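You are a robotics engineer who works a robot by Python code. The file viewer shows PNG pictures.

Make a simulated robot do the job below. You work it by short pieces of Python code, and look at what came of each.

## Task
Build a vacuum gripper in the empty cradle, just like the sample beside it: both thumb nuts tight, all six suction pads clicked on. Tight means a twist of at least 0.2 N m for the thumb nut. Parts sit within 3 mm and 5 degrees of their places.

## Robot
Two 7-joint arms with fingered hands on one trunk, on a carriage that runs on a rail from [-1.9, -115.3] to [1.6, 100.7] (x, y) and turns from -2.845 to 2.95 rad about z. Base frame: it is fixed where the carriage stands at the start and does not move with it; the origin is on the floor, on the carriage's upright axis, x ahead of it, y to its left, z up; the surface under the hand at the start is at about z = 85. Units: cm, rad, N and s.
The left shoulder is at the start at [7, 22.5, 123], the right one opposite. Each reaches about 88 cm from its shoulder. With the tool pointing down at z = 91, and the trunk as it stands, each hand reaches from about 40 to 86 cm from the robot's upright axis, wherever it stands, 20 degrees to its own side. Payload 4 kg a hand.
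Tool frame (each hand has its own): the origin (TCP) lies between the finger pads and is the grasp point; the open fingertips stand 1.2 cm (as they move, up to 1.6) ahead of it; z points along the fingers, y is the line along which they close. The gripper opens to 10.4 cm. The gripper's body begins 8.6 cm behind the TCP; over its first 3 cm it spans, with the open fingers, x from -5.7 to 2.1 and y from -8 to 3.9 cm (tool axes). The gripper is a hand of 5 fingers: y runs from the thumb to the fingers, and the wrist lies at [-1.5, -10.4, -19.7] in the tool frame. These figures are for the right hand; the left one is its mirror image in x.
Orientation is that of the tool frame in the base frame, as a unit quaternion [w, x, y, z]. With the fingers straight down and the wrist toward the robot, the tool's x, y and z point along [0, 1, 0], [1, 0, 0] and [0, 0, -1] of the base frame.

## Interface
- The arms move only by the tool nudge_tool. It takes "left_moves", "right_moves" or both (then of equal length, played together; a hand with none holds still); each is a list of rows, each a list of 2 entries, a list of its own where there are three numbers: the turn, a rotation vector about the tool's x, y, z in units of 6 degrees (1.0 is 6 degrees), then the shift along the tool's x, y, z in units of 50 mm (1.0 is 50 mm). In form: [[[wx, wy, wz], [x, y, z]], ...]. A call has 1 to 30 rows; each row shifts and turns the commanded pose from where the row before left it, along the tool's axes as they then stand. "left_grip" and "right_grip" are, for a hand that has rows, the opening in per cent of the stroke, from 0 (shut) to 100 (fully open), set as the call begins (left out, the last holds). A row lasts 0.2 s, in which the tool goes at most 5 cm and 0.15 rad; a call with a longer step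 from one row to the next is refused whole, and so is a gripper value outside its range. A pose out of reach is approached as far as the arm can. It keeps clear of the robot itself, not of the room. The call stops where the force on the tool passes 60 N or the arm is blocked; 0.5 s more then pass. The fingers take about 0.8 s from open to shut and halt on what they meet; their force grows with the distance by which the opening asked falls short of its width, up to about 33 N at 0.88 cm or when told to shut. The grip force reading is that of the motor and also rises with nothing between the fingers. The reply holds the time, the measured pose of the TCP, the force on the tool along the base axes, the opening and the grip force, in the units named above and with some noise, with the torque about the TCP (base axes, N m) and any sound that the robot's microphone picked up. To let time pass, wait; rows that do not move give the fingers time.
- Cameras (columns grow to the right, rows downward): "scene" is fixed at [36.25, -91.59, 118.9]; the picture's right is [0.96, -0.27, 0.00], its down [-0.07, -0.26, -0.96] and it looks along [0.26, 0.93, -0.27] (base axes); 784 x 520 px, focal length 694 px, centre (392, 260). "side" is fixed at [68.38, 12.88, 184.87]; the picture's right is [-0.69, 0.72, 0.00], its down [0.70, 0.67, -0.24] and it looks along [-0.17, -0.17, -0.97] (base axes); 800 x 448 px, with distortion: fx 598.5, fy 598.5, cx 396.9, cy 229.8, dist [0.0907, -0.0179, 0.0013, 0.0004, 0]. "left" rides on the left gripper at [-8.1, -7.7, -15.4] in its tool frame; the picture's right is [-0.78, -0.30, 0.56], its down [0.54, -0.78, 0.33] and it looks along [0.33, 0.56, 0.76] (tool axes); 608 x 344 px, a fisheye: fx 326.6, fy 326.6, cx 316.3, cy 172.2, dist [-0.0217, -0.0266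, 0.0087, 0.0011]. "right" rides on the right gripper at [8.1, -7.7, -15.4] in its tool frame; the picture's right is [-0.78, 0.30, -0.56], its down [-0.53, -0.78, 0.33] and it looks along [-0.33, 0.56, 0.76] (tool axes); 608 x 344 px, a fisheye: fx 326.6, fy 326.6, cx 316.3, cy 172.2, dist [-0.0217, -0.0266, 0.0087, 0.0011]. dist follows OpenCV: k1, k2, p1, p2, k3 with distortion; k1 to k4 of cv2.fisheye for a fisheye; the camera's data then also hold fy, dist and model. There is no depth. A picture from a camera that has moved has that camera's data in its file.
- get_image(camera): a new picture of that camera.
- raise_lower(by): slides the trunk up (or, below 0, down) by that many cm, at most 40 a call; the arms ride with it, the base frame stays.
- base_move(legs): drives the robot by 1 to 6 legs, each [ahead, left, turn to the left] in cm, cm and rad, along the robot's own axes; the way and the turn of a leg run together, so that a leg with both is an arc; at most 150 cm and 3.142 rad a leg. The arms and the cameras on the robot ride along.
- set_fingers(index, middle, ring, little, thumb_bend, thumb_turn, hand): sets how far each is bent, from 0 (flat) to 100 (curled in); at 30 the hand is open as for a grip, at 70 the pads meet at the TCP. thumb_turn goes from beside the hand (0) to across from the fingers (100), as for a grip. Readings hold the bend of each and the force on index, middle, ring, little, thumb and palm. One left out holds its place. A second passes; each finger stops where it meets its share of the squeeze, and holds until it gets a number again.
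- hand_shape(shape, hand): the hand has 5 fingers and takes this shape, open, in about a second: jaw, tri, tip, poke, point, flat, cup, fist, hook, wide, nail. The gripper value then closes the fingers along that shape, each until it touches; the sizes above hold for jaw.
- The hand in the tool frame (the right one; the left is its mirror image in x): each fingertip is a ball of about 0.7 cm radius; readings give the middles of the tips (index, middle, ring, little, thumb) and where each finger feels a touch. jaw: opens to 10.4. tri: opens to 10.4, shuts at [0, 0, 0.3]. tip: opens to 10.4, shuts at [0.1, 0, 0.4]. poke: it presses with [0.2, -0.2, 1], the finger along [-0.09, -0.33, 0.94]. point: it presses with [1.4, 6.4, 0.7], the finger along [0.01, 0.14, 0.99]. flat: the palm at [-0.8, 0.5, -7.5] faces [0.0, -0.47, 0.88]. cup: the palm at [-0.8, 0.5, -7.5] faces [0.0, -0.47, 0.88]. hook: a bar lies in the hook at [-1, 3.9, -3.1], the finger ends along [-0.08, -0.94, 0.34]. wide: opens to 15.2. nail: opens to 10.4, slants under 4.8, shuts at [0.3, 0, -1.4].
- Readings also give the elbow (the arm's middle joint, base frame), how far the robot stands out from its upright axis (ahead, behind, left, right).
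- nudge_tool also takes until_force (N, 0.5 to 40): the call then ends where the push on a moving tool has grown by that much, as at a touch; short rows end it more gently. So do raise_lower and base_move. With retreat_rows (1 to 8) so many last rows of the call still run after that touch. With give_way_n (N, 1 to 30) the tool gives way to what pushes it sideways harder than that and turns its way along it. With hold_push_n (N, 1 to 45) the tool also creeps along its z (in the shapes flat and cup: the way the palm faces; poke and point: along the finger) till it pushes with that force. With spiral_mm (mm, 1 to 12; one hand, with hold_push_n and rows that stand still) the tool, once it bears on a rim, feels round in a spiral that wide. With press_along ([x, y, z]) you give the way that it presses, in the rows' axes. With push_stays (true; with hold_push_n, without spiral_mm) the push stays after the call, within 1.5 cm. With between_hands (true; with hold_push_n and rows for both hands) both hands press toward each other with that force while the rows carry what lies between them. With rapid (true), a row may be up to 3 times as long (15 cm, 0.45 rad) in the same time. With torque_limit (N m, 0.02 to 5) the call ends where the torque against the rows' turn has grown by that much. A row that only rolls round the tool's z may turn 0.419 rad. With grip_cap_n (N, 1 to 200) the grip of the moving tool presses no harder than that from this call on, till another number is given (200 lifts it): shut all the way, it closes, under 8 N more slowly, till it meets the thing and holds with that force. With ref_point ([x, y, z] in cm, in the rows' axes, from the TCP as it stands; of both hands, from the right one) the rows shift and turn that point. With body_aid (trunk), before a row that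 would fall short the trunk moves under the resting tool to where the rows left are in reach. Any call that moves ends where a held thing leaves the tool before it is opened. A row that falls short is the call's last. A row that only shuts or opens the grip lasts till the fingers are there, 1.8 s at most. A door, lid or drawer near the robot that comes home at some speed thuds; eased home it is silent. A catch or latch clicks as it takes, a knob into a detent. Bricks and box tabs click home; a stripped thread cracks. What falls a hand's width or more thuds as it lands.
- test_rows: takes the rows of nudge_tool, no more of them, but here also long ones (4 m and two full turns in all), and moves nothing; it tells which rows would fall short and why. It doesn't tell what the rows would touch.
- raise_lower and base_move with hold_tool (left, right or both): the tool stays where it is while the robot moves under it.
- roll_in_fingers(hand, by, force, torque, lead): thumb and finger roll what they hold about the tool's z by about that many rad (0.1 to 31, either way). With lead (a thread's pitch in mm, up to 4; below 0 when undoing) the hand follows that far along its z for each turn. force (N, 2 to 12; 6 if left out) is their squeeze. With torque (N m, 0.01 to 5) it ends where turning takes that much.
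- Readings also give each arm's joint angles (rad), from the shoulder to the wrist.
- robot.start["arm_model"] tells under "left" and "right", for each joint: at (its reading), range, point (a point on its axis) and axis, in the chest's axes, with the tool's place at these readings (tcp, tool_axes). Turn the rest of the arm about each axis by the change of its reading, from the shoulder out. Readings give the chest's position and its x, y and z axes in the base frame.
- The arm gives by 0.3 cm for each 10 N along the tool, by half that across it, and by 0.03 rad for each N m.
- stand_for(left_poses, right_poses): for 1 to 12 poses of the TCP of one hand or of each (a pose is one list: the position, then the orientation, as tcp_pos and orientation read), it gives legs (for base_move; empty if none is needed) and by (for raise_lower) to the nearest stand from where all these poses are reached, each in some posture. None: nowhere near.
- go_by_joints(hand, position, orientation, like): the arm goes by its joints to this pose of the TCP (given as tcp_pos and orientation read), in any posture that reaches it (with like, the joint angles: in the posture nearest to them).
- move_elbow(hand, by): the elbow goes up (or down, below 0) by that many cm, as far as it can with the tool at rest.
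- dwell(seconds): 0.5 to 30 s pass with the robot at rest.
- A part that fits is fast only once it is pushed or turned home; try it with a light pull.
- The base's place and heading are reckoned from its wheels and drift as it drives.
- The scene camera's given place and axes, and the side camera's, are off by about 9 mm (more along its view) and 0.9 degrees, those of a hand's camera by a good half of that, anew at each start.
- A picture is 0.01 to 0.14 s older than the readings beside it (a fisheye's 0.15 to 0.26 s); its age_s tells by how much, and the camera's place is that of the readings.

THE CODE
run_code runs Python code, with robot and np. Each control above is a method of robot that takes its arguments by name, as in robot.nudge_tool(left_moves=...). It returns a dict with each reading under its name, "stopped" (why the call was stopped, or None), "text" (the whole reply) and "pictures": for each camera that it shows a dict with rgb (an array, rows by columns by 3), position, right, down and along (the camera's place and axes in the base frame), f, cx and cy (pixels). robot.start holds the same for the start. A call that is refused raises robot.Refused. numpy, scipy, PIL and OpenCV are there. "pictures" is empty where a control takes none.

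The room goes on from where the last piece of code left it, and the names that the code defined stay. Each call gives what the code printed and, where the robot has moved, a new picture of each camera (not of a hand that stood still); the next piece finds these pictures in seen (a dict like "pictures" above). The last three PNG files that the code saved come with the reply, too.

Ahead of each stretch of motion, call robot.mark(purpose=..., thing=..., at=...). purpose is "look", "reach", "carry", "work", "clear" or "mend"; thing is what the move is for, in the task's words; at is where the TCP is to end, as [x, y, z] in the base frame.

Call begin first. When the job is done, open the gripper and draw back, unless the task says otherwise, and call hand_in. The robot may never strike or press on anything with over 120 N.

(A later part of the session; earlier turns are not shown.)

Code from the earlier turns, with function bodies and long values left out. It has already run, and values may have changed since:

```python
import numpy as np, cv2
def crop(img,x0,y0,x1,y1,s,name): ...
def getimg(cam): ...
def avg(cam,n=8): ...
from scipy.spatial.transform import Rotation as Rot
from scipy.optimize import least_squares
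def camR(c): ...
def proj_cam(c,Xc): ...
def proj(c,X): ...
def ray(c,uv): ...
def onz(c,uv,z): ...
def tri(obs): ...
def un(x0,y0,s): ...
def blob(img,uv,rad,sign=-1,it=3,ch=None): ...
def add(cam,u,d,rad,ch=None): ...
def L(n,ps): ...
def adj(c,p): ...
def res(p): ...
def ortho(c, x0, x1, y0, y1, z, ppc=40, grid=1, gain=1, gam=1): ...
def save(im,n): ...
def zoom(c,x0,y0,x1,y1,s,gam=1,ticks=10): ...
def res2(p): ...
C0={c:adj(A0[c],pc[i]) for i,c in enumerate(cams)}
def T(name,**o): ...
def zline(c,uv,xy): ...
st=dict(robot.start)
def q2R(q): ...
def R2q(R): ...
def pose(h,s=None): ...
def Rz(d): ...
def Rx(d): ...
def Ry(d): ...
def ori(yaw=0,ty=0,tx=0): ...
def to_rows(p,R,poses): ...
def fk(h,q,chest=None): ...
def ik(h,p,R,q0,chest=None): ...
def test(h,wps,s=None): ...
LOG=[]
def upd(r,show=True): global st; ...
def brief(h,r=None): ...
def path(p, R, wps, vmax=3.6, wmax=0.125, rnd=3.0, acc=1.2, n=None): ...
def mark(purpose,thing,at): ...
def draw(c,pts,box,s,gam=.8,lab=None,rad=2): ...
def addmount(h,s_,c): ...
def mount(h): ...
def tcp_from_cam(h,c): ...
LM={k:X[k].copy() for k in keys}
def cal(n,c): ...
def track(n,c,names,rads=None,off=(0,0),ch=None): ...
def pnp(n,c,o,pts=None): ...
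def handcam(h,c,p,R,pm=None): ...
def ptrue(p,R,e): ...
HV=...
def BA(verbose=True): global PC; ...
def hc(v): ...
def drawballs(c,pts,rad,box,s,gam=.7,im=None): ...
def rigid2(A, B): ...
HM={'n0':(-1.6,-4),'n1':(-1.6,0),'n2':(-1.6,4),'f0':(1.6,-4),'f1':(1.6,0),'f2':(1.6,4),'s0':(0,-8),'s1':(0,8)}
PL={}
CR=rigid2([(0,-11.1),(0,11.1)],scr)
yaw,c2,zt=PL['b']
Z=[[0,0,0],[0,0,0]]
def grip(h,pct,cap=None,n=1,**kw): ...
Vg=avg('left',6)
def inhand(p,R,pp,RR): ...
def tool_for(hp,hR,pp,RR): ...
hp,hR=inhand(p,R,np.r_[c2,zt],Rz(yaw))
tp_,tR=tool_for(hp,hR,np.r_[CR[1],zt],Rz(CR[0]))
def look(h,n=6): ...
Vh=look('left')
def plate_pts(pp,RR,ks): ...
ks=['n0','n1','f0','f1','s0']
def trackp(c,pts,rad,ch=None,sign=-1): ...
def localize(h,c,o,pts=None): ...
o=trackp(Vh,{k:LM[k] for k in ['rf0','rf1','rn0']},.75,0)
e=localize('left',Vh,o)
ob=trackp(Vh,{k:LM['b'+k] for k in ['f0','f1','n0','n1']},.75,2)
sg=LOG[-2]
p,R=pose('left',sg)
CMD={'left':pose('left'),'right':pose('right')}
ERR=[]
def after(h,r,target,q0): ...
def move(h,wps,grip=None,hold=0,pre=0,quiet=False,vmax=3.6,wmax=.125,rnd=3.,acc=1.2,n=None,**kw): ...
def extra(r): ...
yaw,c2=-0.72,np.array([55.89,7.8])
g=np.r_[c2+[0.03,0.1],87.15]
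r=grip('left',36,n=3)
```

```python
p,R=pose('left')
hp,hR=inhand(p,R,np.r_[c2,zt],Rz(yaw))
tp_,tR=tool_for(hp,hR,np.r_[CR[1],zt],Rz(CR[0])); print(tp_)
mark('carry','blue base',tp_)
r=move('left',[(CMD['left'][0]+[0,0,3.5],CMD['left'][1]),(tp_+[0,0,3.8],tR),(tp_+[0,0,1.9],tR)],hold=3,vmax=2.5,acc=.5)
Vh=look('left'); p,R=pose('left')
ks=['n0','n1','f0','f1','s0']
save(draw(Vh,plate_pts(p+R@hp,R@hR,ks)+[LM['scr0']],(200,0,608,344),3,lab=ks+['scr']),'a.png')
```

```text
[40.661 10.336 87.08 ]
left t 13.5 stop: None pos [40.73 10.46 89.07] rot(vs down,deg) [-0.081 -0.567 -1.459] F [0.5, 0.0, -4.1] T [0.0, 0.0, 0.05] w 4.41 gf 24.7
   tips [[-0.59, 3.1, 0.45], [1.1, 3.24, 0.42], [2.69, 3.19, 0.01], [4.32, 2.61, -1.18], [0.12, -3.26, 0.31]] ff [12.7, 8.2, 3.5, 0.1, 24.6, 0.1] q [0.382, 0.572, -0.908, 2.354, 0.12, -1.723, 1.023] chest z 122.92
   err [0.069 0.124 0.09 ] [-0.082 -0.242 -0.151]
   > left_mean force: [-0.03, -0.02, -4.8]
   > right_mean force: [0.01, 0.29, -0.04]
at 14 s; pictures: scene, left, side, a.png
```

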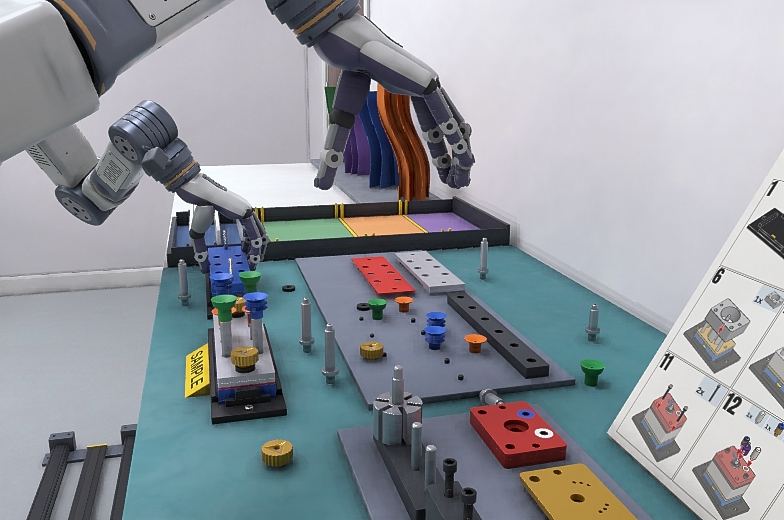

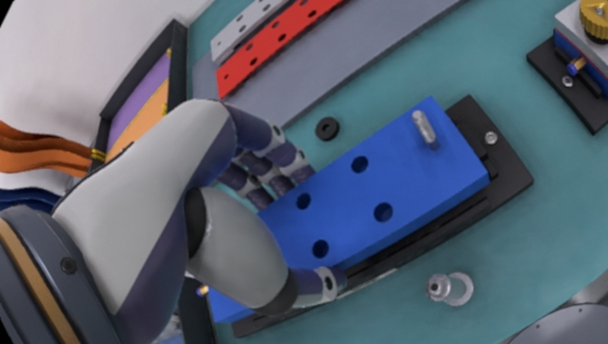

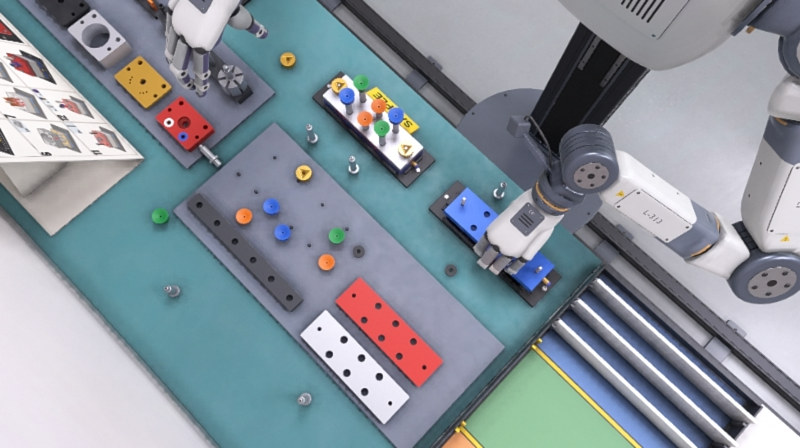

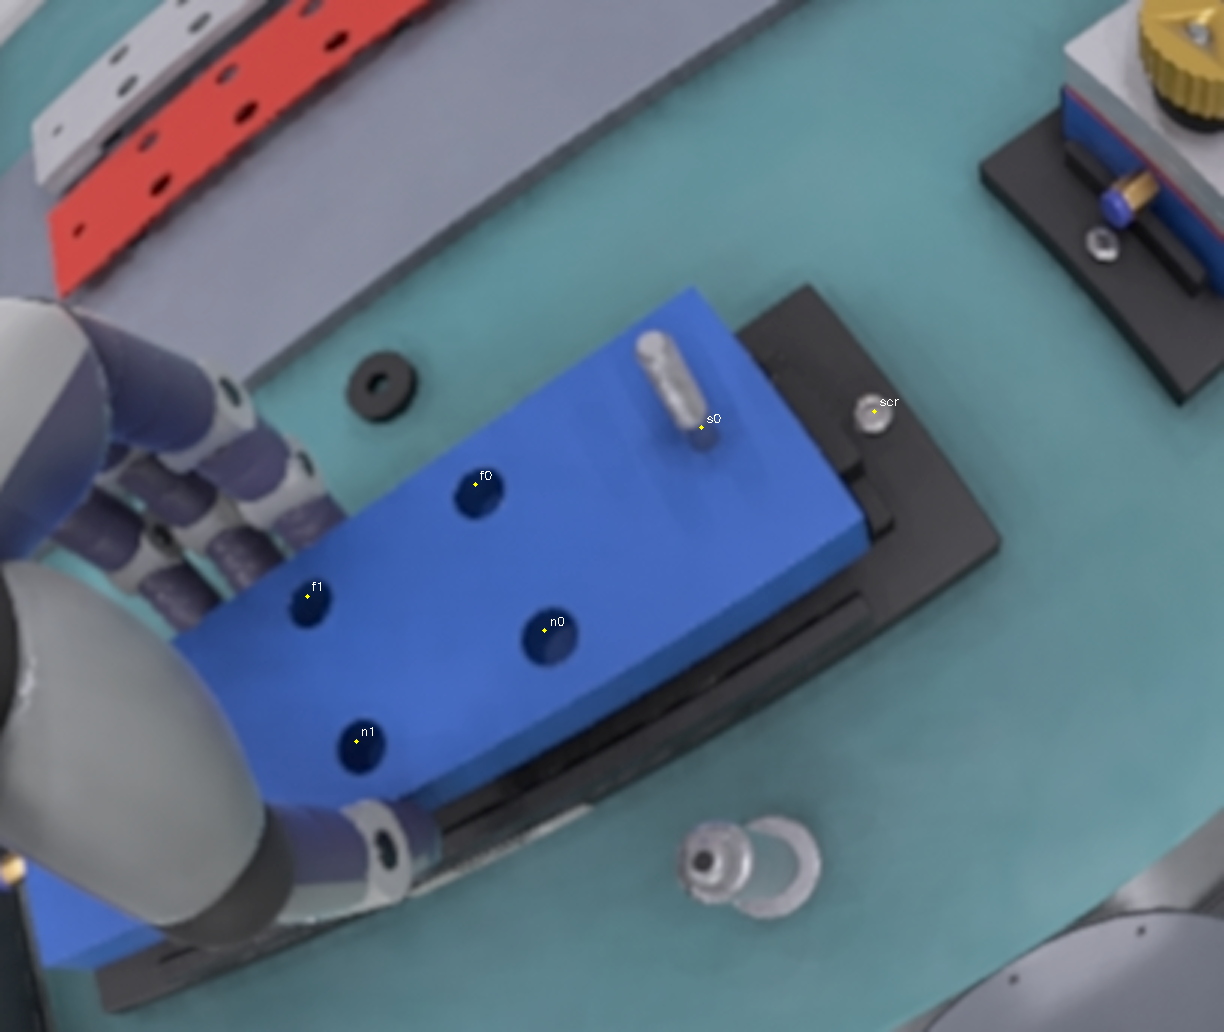

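```python
def fixed(n,k=6): return cal(n,avg(n,k))
def fitpose(obs,pp,RR,sp=.3,sr=.03,verbose=True):
    # obs: list of (cam, model point, uv, sigma)
    def f(x):
        R2=Rot.from_rotvec(x[3:]).as_matrix()@RR
        return np.r_[np.concatenate([(proj(c,pp+x[:3]+R2@np.array(m))[0]-uv)/s for c,m,uv,s in obs]),x[:3]/sp,x[3:]/sr]
    s=least_squares(f,np.zeros(6),loss='soft_l1',f_scale=1.5); x=s.x; R2=Rot.from_rotvec(x[3:]).as_matrix()@RR
    if verbose:
        cov=np.linalg.inv(s.jac.T@s.jac); sd=np.sqrt(np.diag(cov))
        print('fit',pp+x[:3],'rot',np.degrees(Rot.from_matrix(R2).as_rotvec()),'sd',sd[:3],np.degrees(sd[3:]),'res',np.round(s.fun[:-6],1))
    return pp+x[:3],R2
def lines(c,polys,box,s,gam=.7,im=None,col=(255,255,0),step=.25):
    im=zoom(c,*box,s,gam).copy() if im is None else im
    for pl in polys:
        pl=np.array(pl,float)
        for a,b in zip(pl[:-1],pl[1:]):
            n=max(1,int(np.linalg.norm(b-a)/step)); t=np.linspace(0,1,n+1)[:,None]
            for q in proj(c,a+(b-a)*t):
                a_=((q-np.array(box[:2])+.5)*s-.5)
                if np.all(np.abs(a_)<5000): cv2.circle(im,(int(round(a_[0])),int(round(a_[1]))),1,col,-1)
    return im
def circ(cn,r,R=np.eye(3),n=20): t=np.linspace(0,2*np.pi,n+1); return np.array(cn)+np.c_[r*np.cos(t),r*np.sin(t),0*t]@R.T
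def plate_polys(pp,RR,hr=.5,studs=False,th=None):
    o=[pp+np.array([[-2.8,-9.5,0],[2.8,-9.5,0],[2.8,9.5,0],[-2.8,9.5,0],[-2.8,-9.5,0]])@RR.T]
    if th: o.append(o[0]-RR[:,2]*th)
    for k in HM:
        o.append(circ(pp+RR@np.r_[HM[k],0],hr if k[0]!='s' else .28,RR,12))
        if studs and k[0]=='s': o.append(circ(pp+RR@np.r_[HM[k],3.1],.25,RR,10))
    return o
Sd=fixed('side'); Sc=fixed('scene')
pp,RR=p+R@hp,R@hR
ob=trackp(Vh,{k:pp+RR@np.r_[HM[k],0]+[-.08,-.03,-.1] for k in ['f0','f1','n0','n1']},.75,2)
obs=[(Vh,np.r_[HM[k],0],ob[k],.25) for k in ob]
os_=trackp(Sd,{k:pp+RR@np.r_[HM[k],0] for k in ['f0','n0']},.75,2); obs+=[(Sd,np.r_[HM[k],0],os_[k],.15) for k in os_]
os_=trackp(Sd,{k:pp+RR@np.r_[HM[k],3.05] for k in ['s0','s1']},.4,0,sign=1); obs+=[(Sd,np.r_[HM[k],3.05],os_[k],.4) for k in os_]
pp,RR=fitpose(obs,pp,RR)
save(lines(Sd,plate_polys(pp,RR,studs=True),(425,170,570,315),8,step=.5),'a.png')
save(lines(Sc,plate_polys(pp,RR,studs=True,th=1.6),(175,215,285,310),10,step=.5),'b.png')
save(lines(Vh,plate_polys(pp,RR,studs=True,th=1.6),(190,60,560,344),3.5),'c.png')
print(onz(Vh,blob(Vh['rgb'],proj(Vh,LM['scr0'])[0],8,sign=1),86.2),LM['scr0'])
```

```text
fit [40.592 10.273 89.384] rot [ 1.084 -0.046 -0.679] sd [0.013 0.009 0.023] [0.345 0.443 0.159] res [ 0.4 -1.   0.3  0.4  0.3  0.  -0.4 -0.3  0.7  0.1  0.3  0.5  0.8  0.5  0.4 -0.3]
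[40.401 -0.955 86.2  ] [40.425 -1.003 86.214]
at 14 s; pictures: a.png, b.png, c.png
```

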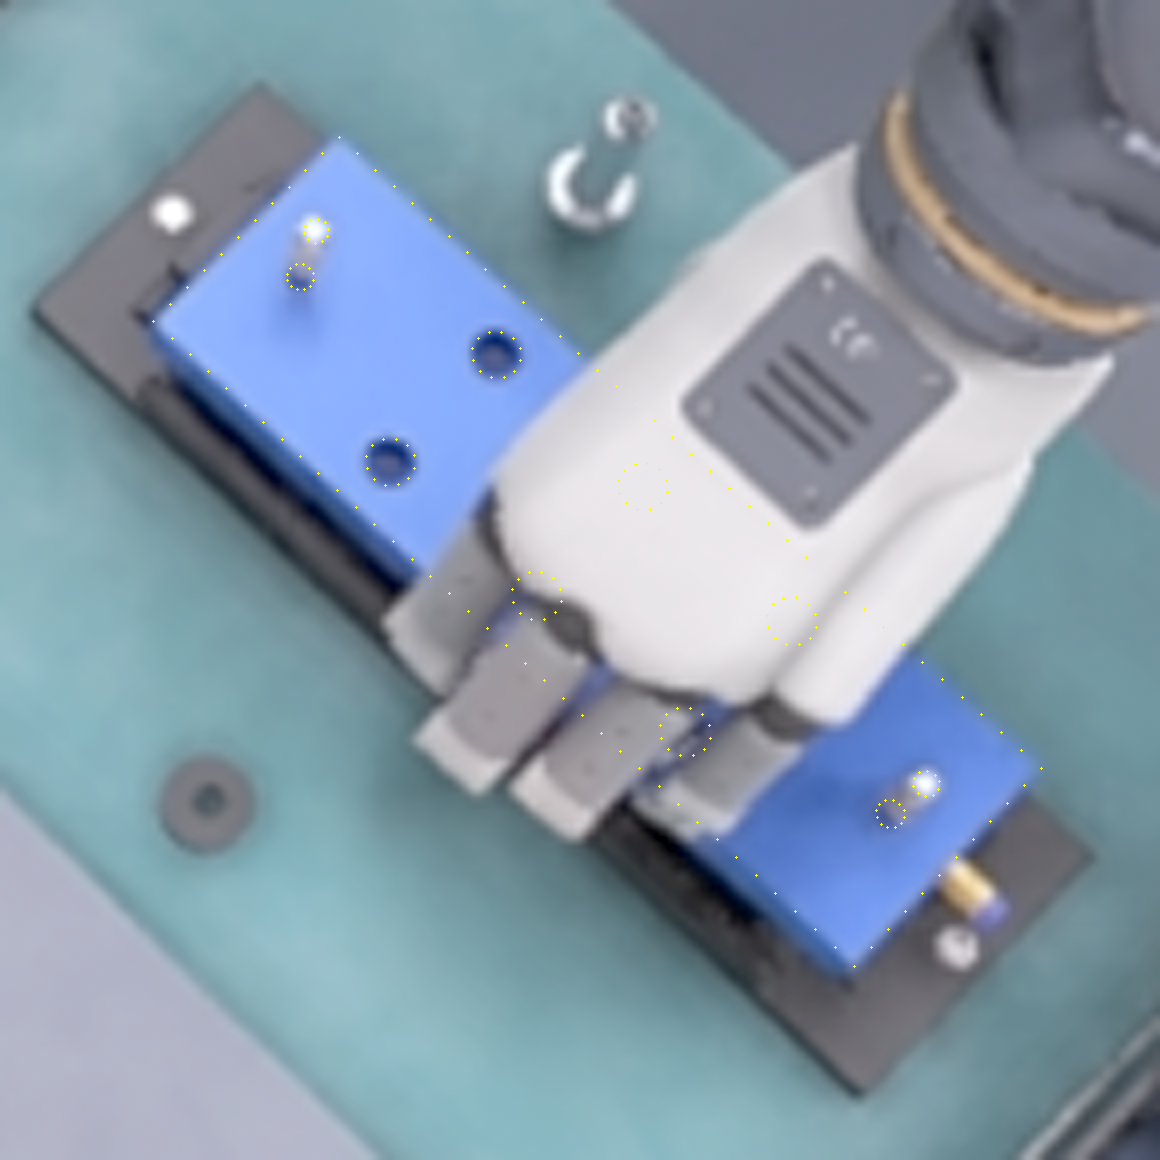

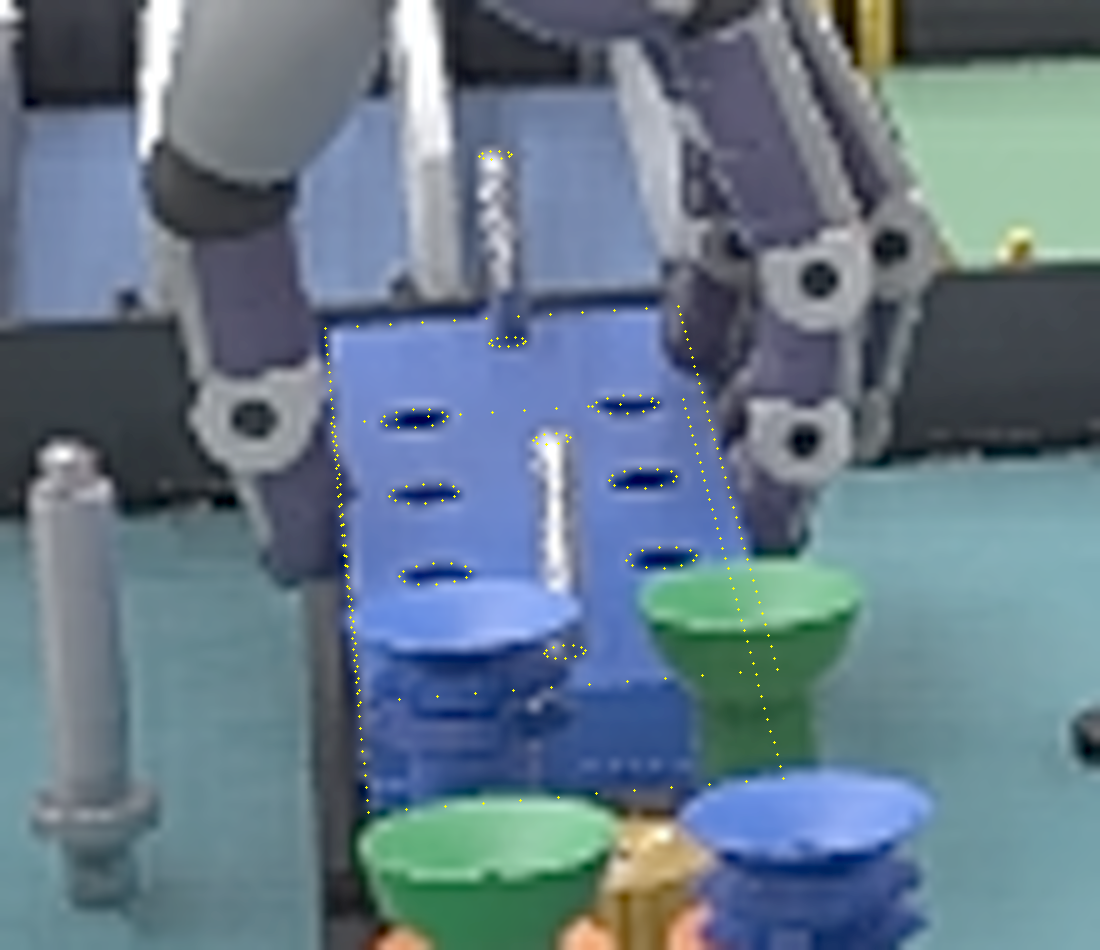

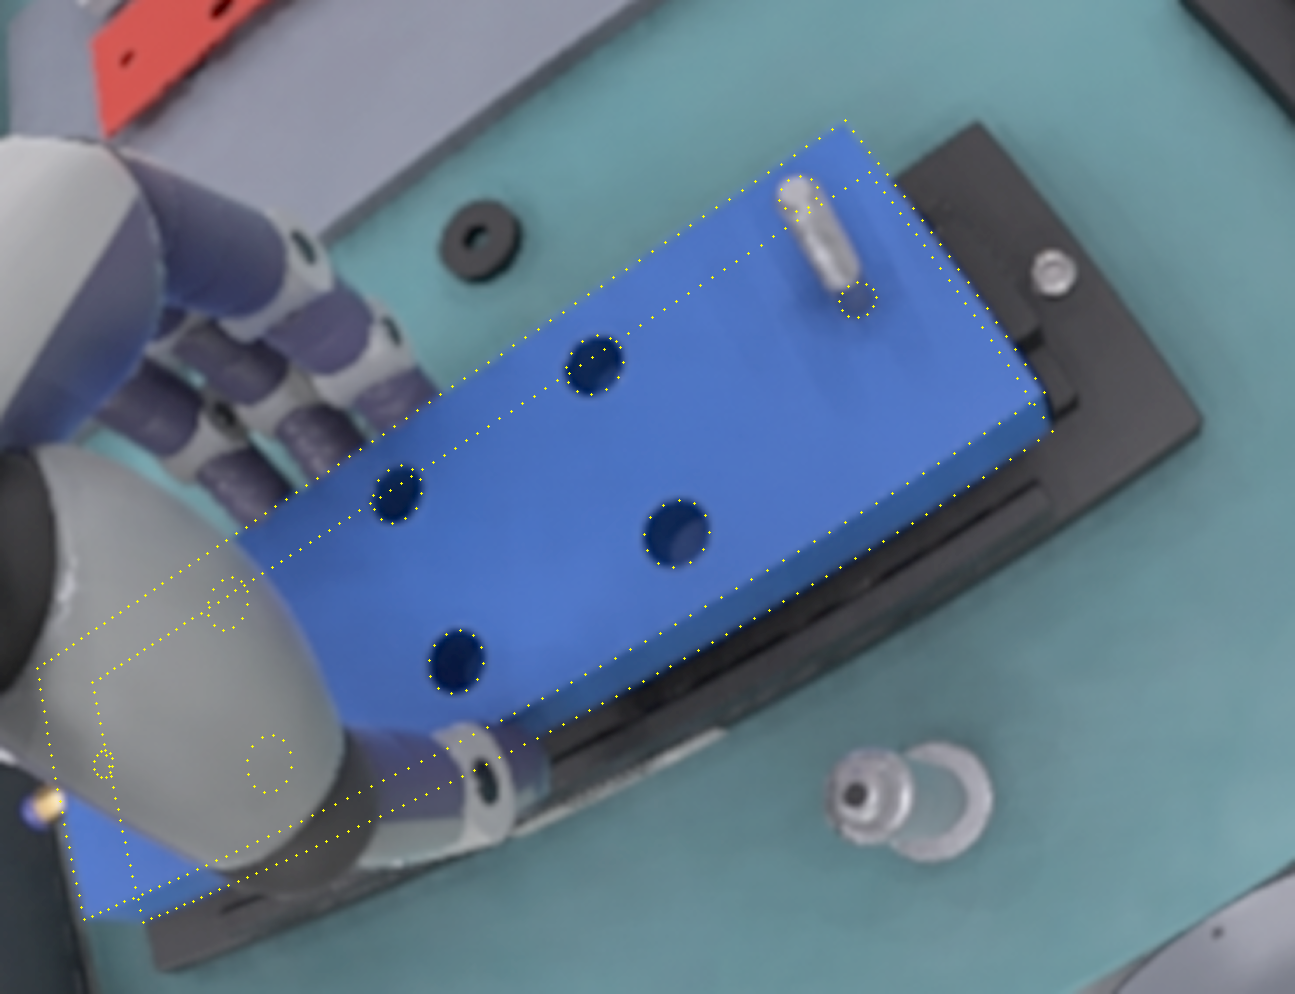

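```python
def comp(h,pt,Rt):
    # command that takes the measured pose to (pt,Rt), keeping the present tracking offset
    p,R=pose(h); pc_,Rc=CMD[h]; return np.array(pt)+(pc_-p),(Rc@R.T)@Rt
p,R=pose('left'); hp,hR=inhand(p,R,pp,RR)
cc2=CR[1]+[-.01,.02]
w1=comp('left',*tool_for(hp,hR,np.r_[cc2,88.9],Rz(CR[0]))); w2=comp('left',*tool_for(hp,hR,np.r_[cc2,87.4],Rz(CR[0])))
r=move('left',[w1,w2],vmax=.35,acc=.3,rnd=.2,until_force=3.5,hold=2)
p,R=pose('left'); print('plate',p+R@hp,np.degrees(Rot.from_matrix(R@hR).as_rotvec()))
Vh=look('left'); Sd=fixed('side'); Sc=fixed('scene')
def fit_blue(pp,RR,Vh,Sd,hk=('f0','f1','n0','n1'),sk=('f0','n0')):
    ob=trackp(Vh,{k:pp+RR@np.r_[HM[k],0] for k in hk},.75,2); obs=[(Vh,np.r_[HM[k],0],ob[k],.25) for k in ob]
    os_=trackp(Sd,{k:pp+RR@np.r_[HM[k],0] for k in sk},.75,2); obs+=[(Sd,np.r_[HM[k],0],os_[k],.15) for k in os_]
    os_=trackp(Sd,{k:pp+RR@np.r_[HM[k],3.05] for k in ['s0','s1']},.4,0,sign=1); obs+=[(Sd,np.r_[HM[k],3.05],os_[k],.4) for k in os_]
    return fitpose(obs,pp,RR)
pp,RR=fit_blue(p+R@hp,R@hR,Vh,Sd)
save(lines(Vh,plate_polys(pp,RR,studs=True,th=1.6),(190,60,560,344),3.5,gam=.5),'c.png')
```

```text
left t 15.4 stop: stopped in row 7 (left hand): the force on the tool changed by as much as was asked; the commanded pose now lies on the row's line, as far along as the tool got pos [40.87 10.28 87.72] rot(vs down,deg) [-1.134 -0.81  -1.459] F [0.0, -0.6, -2.9] T [0.01, -0.06, 0.03] w 4.35 gf 24.4
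   tips [[-0.59, 3.1, 0.45], [1.13, 3.09, 0.39], [2.69, 3.19, 0.01], [4.32, 2.61, -1.18], [0.15, -3.42, 0.32]] ff [12.7, 8.6, 3.1, 0.0, 23.5, 0.0] q [0.353, 0.583, -0.908, 2.33, 0.101, -1.66, 1.031] chest z 122.91
   err [0.179 0.089 0.728] [-0.055 -0.525  0.223]
   > stopped in row 7 (left hand): the force on the tool changed by as much as was asked; the commanded pose now lies on the row's line, as far along as the tool got
plate [40.73  10.099 88.037] [ 0.029 -0.282 -0.682]
fit [40.689 10.123 88.03 ] rot [ 0.084 -0.532 -1.081] sd [0.014 0.009 0.024] [0.342 0.451 0.162] res [ 0.5 -0.6  0.2  0.6  0.5 -0.3 -0.4 -0.4  0.8  0.   0.6  0.7  0.7  0.3  0.3 -0.2]
at 15 s; pictures: scene, left, side, c.png
```

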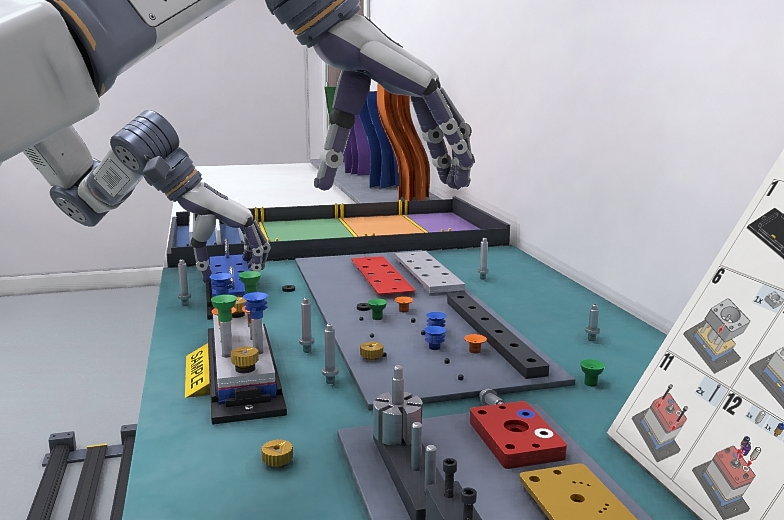

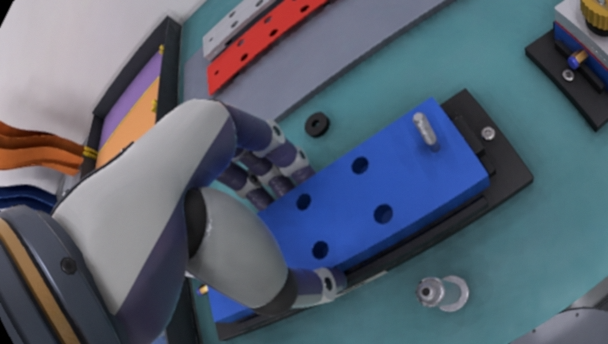

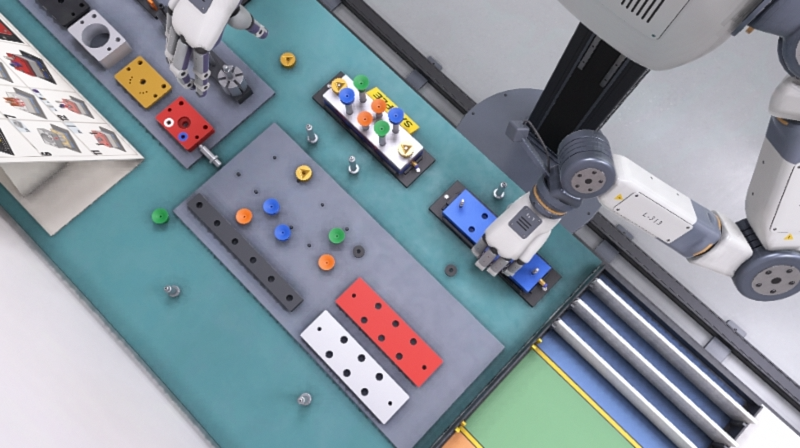

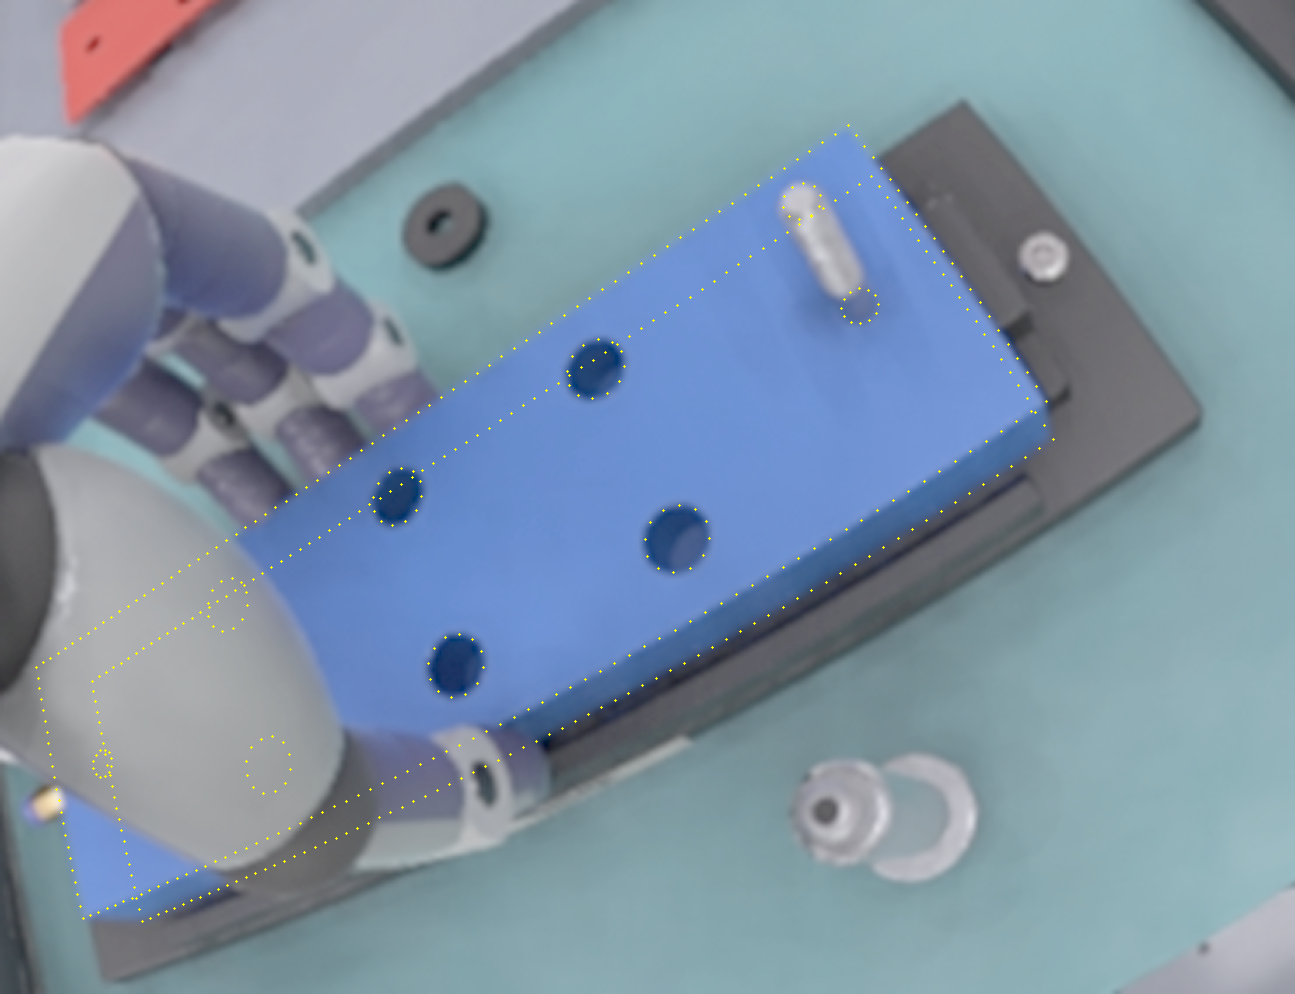

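```python
def ortho_frame(c,org,yaw,u0,u1,v0,v1,z,ppc=80,gam=.5,grid=.5):
    W=int((v1-v0)*ppc);H=int((u1-u0)*ppc)
    vs=v1-(np.arange(W)+.5)/ppc; us=u1-(np.arange(H)+.5)/ppc
    Vv,U=np.meshgrid(vs,us); Pw=np.c_[U.ravel(),Vv.ravel(),0*U.ravel()]@Rz(yaw).T+np.r_[org[:2],z]
    uv=proj(c,Pw).reshape(H,W,2).astype(np.float32)
    im=cv2.remap(c['rgb'],uv[...,0],uv[...,1],cv2.INTER_CUBIC); im=np.clip(255*(im/255.)**gam,0,255).astype(np.uint8)
    for u in np.arange(np.ceil(u0/grid)*grid,u1,grid):
        r_=int((u1-u)*ppc); cv2.putText(im,f'{u:g}',(2,r_+4),0,.4,(255,255,0),1)
        for v in np.arange(np.ceil(v0/grid)*grid,v1,grid): cv2.circle(im,(int((v1-v)*ppc),r_),1,(255,255,0),-1)
    for v in np.arange(np.ceil(v0),v1,1): cv2.putText(im,f'{v:g}',(int((v1-v)*ppc)-8,12),0,.4,(255,255,0),1)
    return im
save(ortho_frame(Vh,CR[1],CR[0],-4.5,4.5,-12.5,-3,86.42,110),'a.png')
save(ortho_frame(C0['side'],CR[1],CR[0],-4.5,4.5,-12.5,-3,86.42,110),'b.png')
save(ortho_frame(Sd,CR[1],CR[0],-4.5,4.5,-12.5,12.5,86.42,55),'c.png')
print(r['text'])
```

```text
time_s: 15.4
left_tcp_pos: [40.87, 10.28, 87.72]
left_orientation: [0.012, 0.716, 0.698, -0.002]
left_wrist_force: [0.0, -0.6, -2.9]
left_ft_torque: [0.01, -0.06, 0.03]
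left_width: 4.35
left_gripper_force: 24.4
left_shape: jaw
left_bend: [51.0, 51.0, 52.0, 57.0, 55.0, 100.0]
left_finger forces: [12.7, 8.6, 3.1, 0.0, 23.5, 0.0]
left_fingertips: [[-0.59, 3.1, 0.45], [1.13, 3.09, 0.39], [2.69, 3.19, 0.01], [4.32, 2.61, -1.18], [0.15, -3.42, 0.32]]
left_touch: [[-0.6, 2.66, 0.37], [1.11, 2.7, 0.48], [2.63, 2.66, -0.03], -, [0.07, -2.89, 0.32]]
left_joint angles: [0.353, 0.583, -0.908, 2.33, 0.101, -1.66, 1.031]
left_elbow: [18.15, 39.68, 95.98]
right_tcp_pos: [53.47, -32.56, 108.47]
right_orientation: [-0.001, 0.708, 0.707, 0.0]
right_wrist_force: [-0.3, 0.4, 0.3]
right_ft_torque: [-0.01, 0.03, -0.01]
right_width: 10.35
right_gripper_force: 0.1
right_shape: jaw
right_bend: [30.0, 30.0, 30.0, 30.0, 30.0, 97.0]
right_finger forces: [0.1, 0.0, 0.0, 0.0, 0.0, 0.0]
right_fingertips: [[0.63, 5.83, 0.33], [-1.12, 5.86, 0.33], [-2.81, 5.93, 0.0], [-4.29, 5.68, -1.91], [0.03, -5.97, 0.13]]
right_joint angles: [0.916, 1.119, -0.599, 2.037, -2.089, 1.52, -2.468]
right_elbow: [20.66, -52.72, 114.58]
left joints allow a turn about the tool's z of: [4.538, -0.873]
trunk travel left (down, up): [-72.5, 21.5]
robot x, y, heading: [-0.14, -0.08, -0.0]
stands out: [61.0, 22.8, 122.9, 137.5]
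chest position: [0.01, 0.02, 122.91]
chest axes: [[1.0, 0.0, -0.0003], [0.0, 1.0, -0.0001], [0.0003, 0.0001, 1.0]]
stopped in row 7 (left hand): the force on the tool changed by as much as was asked; the commanded pose now lies on the row's line, as far along as the tool got
at 15 s; pictures: a.png, b.png, c.png
```

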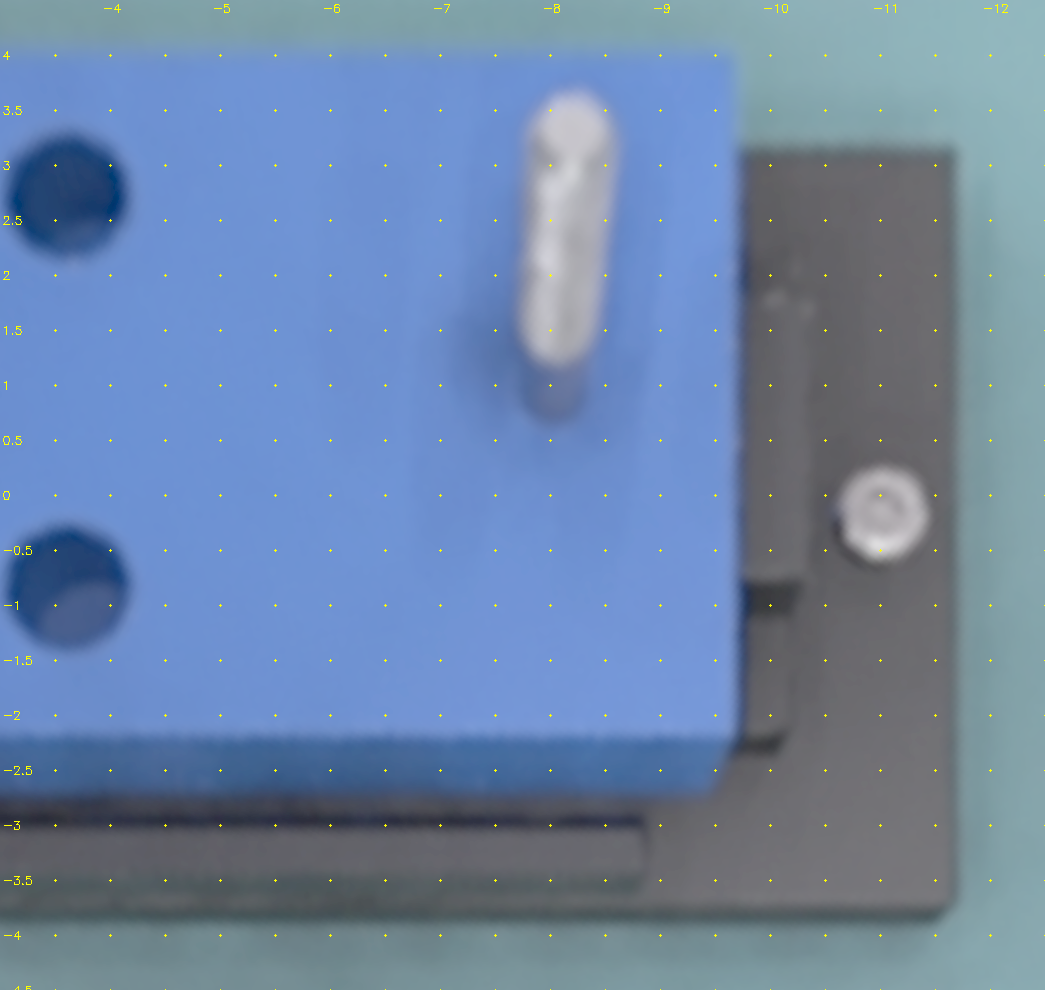

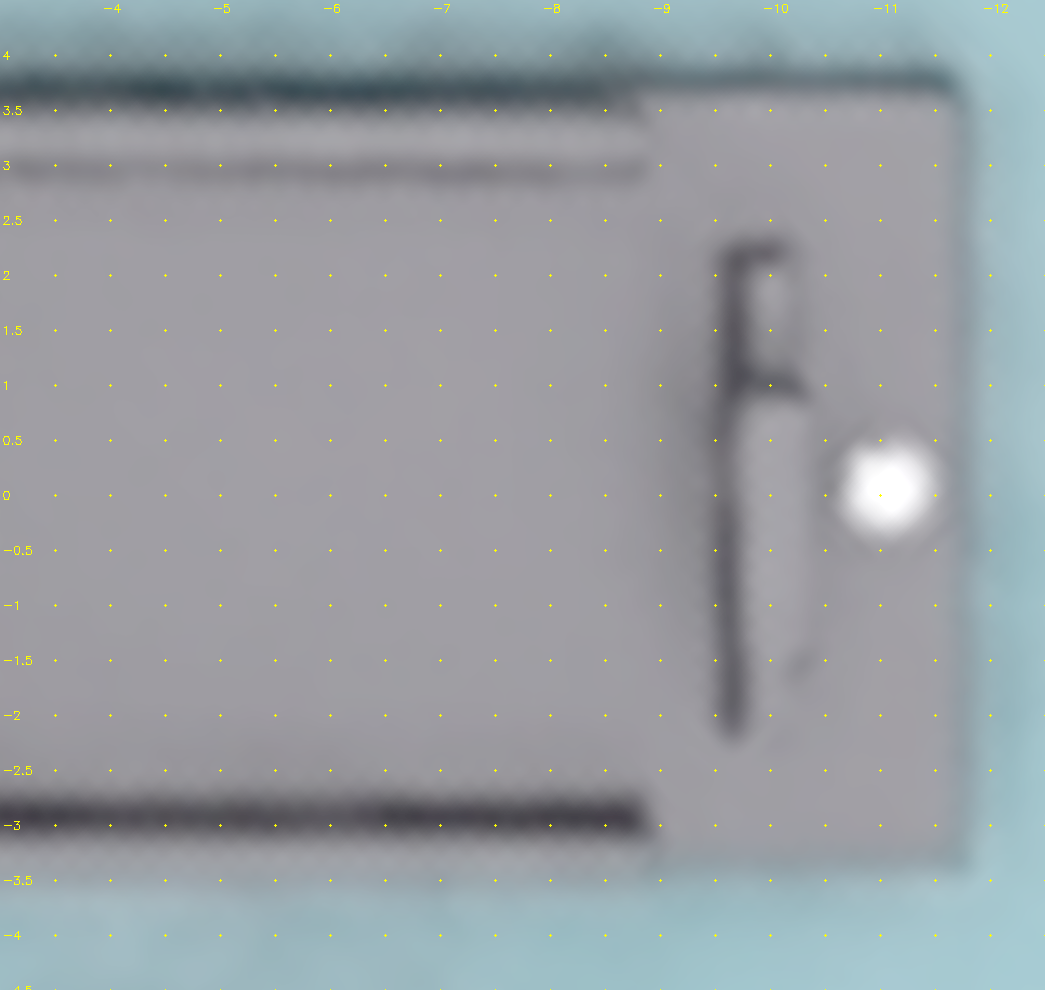

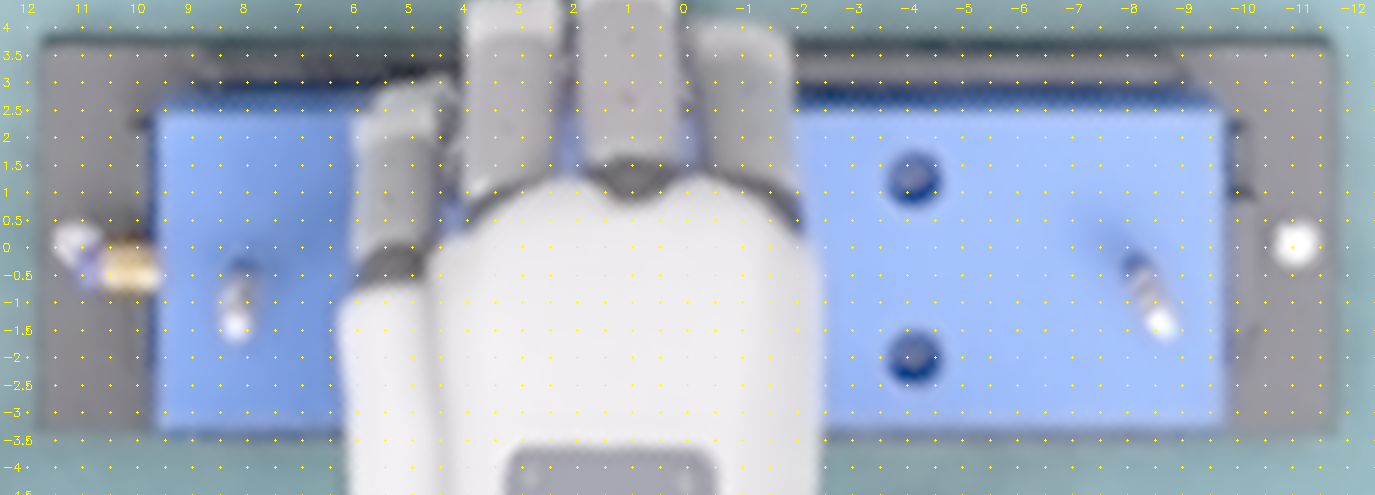

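```python
def on_line(ps,p0,p):
    best=None; prev=p0
    for cur in ps:
        a,b=prev[0],cur[0]; d=b-a; t=np.clip(np.dot(p-a,d)/(np.dot(d,d)+1e-12),0,1); q=a+t*d; e=np.linalg.norm(q-p)
        if best is None or e<best[0]: best=(e,q,cur[1])
        prev=cur
    return best[1],best[2]
def move(h,wps,grip=None,hold=0,pre=0,quiet=False,vmax=3.6,wmax=.125,rnd=3.,acc=1.2,n=None,**kw):
    p,R=CMD[h]; ps=path(p,R,wps,vmax,wmax,rnd,acc,n); rows=[Z]*pre+to_rows(p,R,ps)+[Z]*hold
    assert len(rows)<=30,len(rows)
    a={h+'_moves':rows}; q0=np.array(st[h+'_joint angles'])
    if grip is not None: a[h+'_grip']=float(grip)
    r=upd(robot.nudge_tool(**a,**kw)); after(h,r,wps[-1],q0)
    if "row's line" in r['text']: CMD[h]=on_line(ps,(p,R),pose(h)[0])
    if not quiet:
        brief(h); p,R=pose(h); print('   err',p-wps[-1][0],np.degrees(Rot.from_matrix(R@wps[-1][1].T).as_rotvec()))
    extra(r); return r
CMD['left']=(np.r_[w2[0][:2],pose('left')[0][2]],w2[1])
pc_,Rc=CMD['left']
r=move('left',[(pc_+[-.09,0,0],Rc),(pc_+[-.09,0,-.7],Rc)],vmax=.15,acc=.15,rnd=.05,until_force=5,hold=2)
p,R=pose('left'); print(st['left_touch'])
Vh=look('left'); Sd=fixed('side')
pp,RR=fit_blue(p+R@hp,R@hR,Vh,Sd)
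```

```text
left t 16.9 stop: stopped in row 5 (left hand): the force on the tool changed by as much as was asked; the commanded pose now lies on the row's line, as far along as the tool got pos [40.66 10.16 87.54] rot(vs down,deg) [-1.053 -0.567 -1.621] F [0.4, -0.8, -3.7] T [0.03, -0.02, -0.05] w 4.38 gf 24.4
   tips [[-0.59, 3.1, 0.45], [1.13, 3.09, 0.39], [2.69, 3.19, 0.01], [4.32, 2.61, -1.18], [0.03, -3.27, 0.27]] ff [13.7, 8.3, 2.7, 0.0, 23.8, 0.0] q [0.349, 0.583, -0.909, 2.334, 0.099, -1.66, 1.031] chest z 122.91
   err [ 0.059 -0.031  0.52 ] [ 0.03  -0.285  0.059]
   > stopped in row 5 (left hand): the force on the tool changed by as much as was asked; the commanded pose now lies on the row's line, as far along as the tool got
[[-0.56, 2.7, 0.3], [1.06, 2.69, 0.42], [2.7, 2.76, 0.01], None, [-0.02, -2.87, 0.36]]
fit [40.522 10.012 87.776] rot [ 0.731 -0.692 -0.639] sd [0.014 0.01  0.025] [0.361 0.455 0.177] res [-0.9  0.5  0.   0.6 -0.6  0.6  0.  -0.3 -2.4 -1.5 -2.7 -0.2 -0.1 -0.2 -1.4 -0.5]
at 17 s; pictures: scene, side
```

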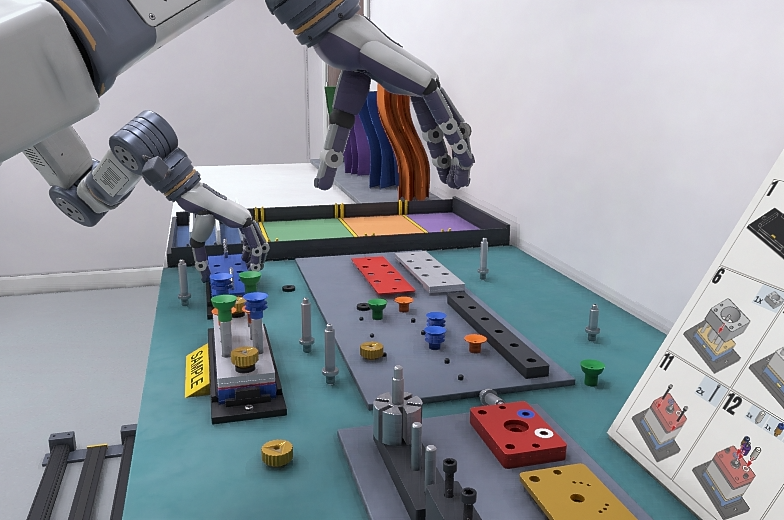

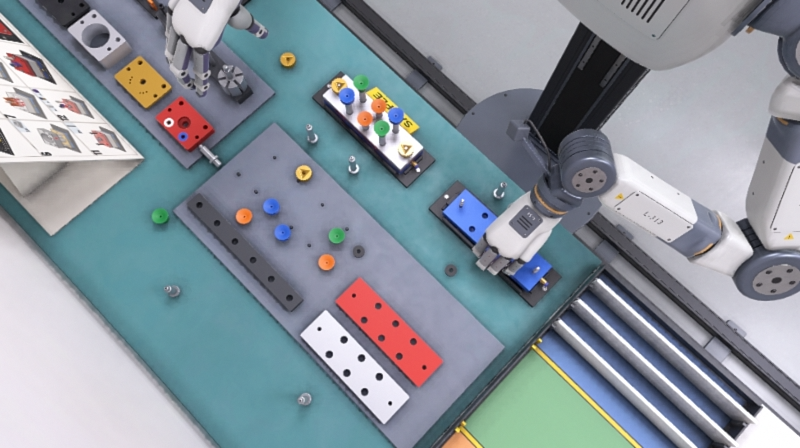

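```python
mark('clear','blue base',CMD['left'][0]+[0,0,5])
r=grip('left',60,n=1)
yaw,c2,zr=PL['r']; g=np.r_[c2+[0.03,0.2],87.05]
mark('reach','red gasket',g)
pc_,Rc=CMD['left']
r=move('left',[(pc_+[0,0,6.5],Rc),(g+[0,0,6.5],ori(yaw)),(g+[0,0,3.5],ori(yaw))],vmax=4)
r=upd(robot.hand_shape(shape='tri',hand='left')); brief('left')
Vh=look('left'); Sd=fixed('side'); Sc=fixed('scene')
save(lines(Sd,plate_polys(np.r_[CR[1],87.5],Rz(CR[0]),studs=True),(425,170,570,315),8,step=.5),'a.png')
save(lines(Sc,plate_polys(np.r_[CR[1],87.5],Rz(CR[0]),studs=True,th=1.6),(175,215,285,310),10,step=.5),'b.png')
```

```text
left t 18.1 stop: None pos [40.51 10.29 87.65] rot(vs down,deg) [-1.053 -0.729 -1.459] F [0.1, -0.1, -0.5] T [-0.02, -0.02, 0.01] w 6.32 gf 0.0
   tips [[-0.68, 3.83, 0.39], [1.07, 3.88, 0.36], [2.8, 3.92, 0.11], [4.21, 4.13, -1.23], [0.08, -3.98, 0.31]] ff [0.0, 0.0, 0.0, 0.0, 0.0, 0.1] q [0.346, 0.585, -0.909, 2.337, 0.098, -1.66, 1.033] chest z 122.92
left t 21.0 stop: None pos [63.64  7.81 90.82] rot(vs down,deg) [-0.162 -0.162 -1.053] F [0.3, -0.1, -0.4] T [-0.01, -0.01, -0.04] w 6.3 gf 0.1
   tips [[-0.68, 3.83, 0.39], [1.07, 3.88, 0.36], [2.8, 3.92, 0.11], [4.21, 4.13, -1.23], [0.06, -3.99, 0.35]] ff [0.0, 0.0, 0.0, 0.1, 0.0, 0.0] q [0.787, 0.293, -0.801, 1.567, 0.314, -1.449, 0.747] chest z 123.17
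   err [ 0.009 -0.027  0.27 ] [-0.164 -0.16   0.113]
left t 21.9 stop: None pos [63.68  7.83 90.85] rot(vs down,deg) [-0.162 -0.162 -1.053] F [0.5, -0.8, 0.1] T [-0.03, -0.02, 0.0] w 10.39 gf 0.0
   tips [[-0.89, 5.83, 0.28], [0.89, 5.84, 0.39], [2.53, -0.75, -5.42], [3.73, -0.88, -5.75], [0.01, -5.97, 0.13]] ff [0.0, 0.1, 0.0, 0.1, 0.1, 0.0] q [0.789, 0.293, -0.799, 1.567, 0.314, -1.449, 0.747] chest z 123.17
at 22 s; pictures: scene, left, side, a.png, b.png
```

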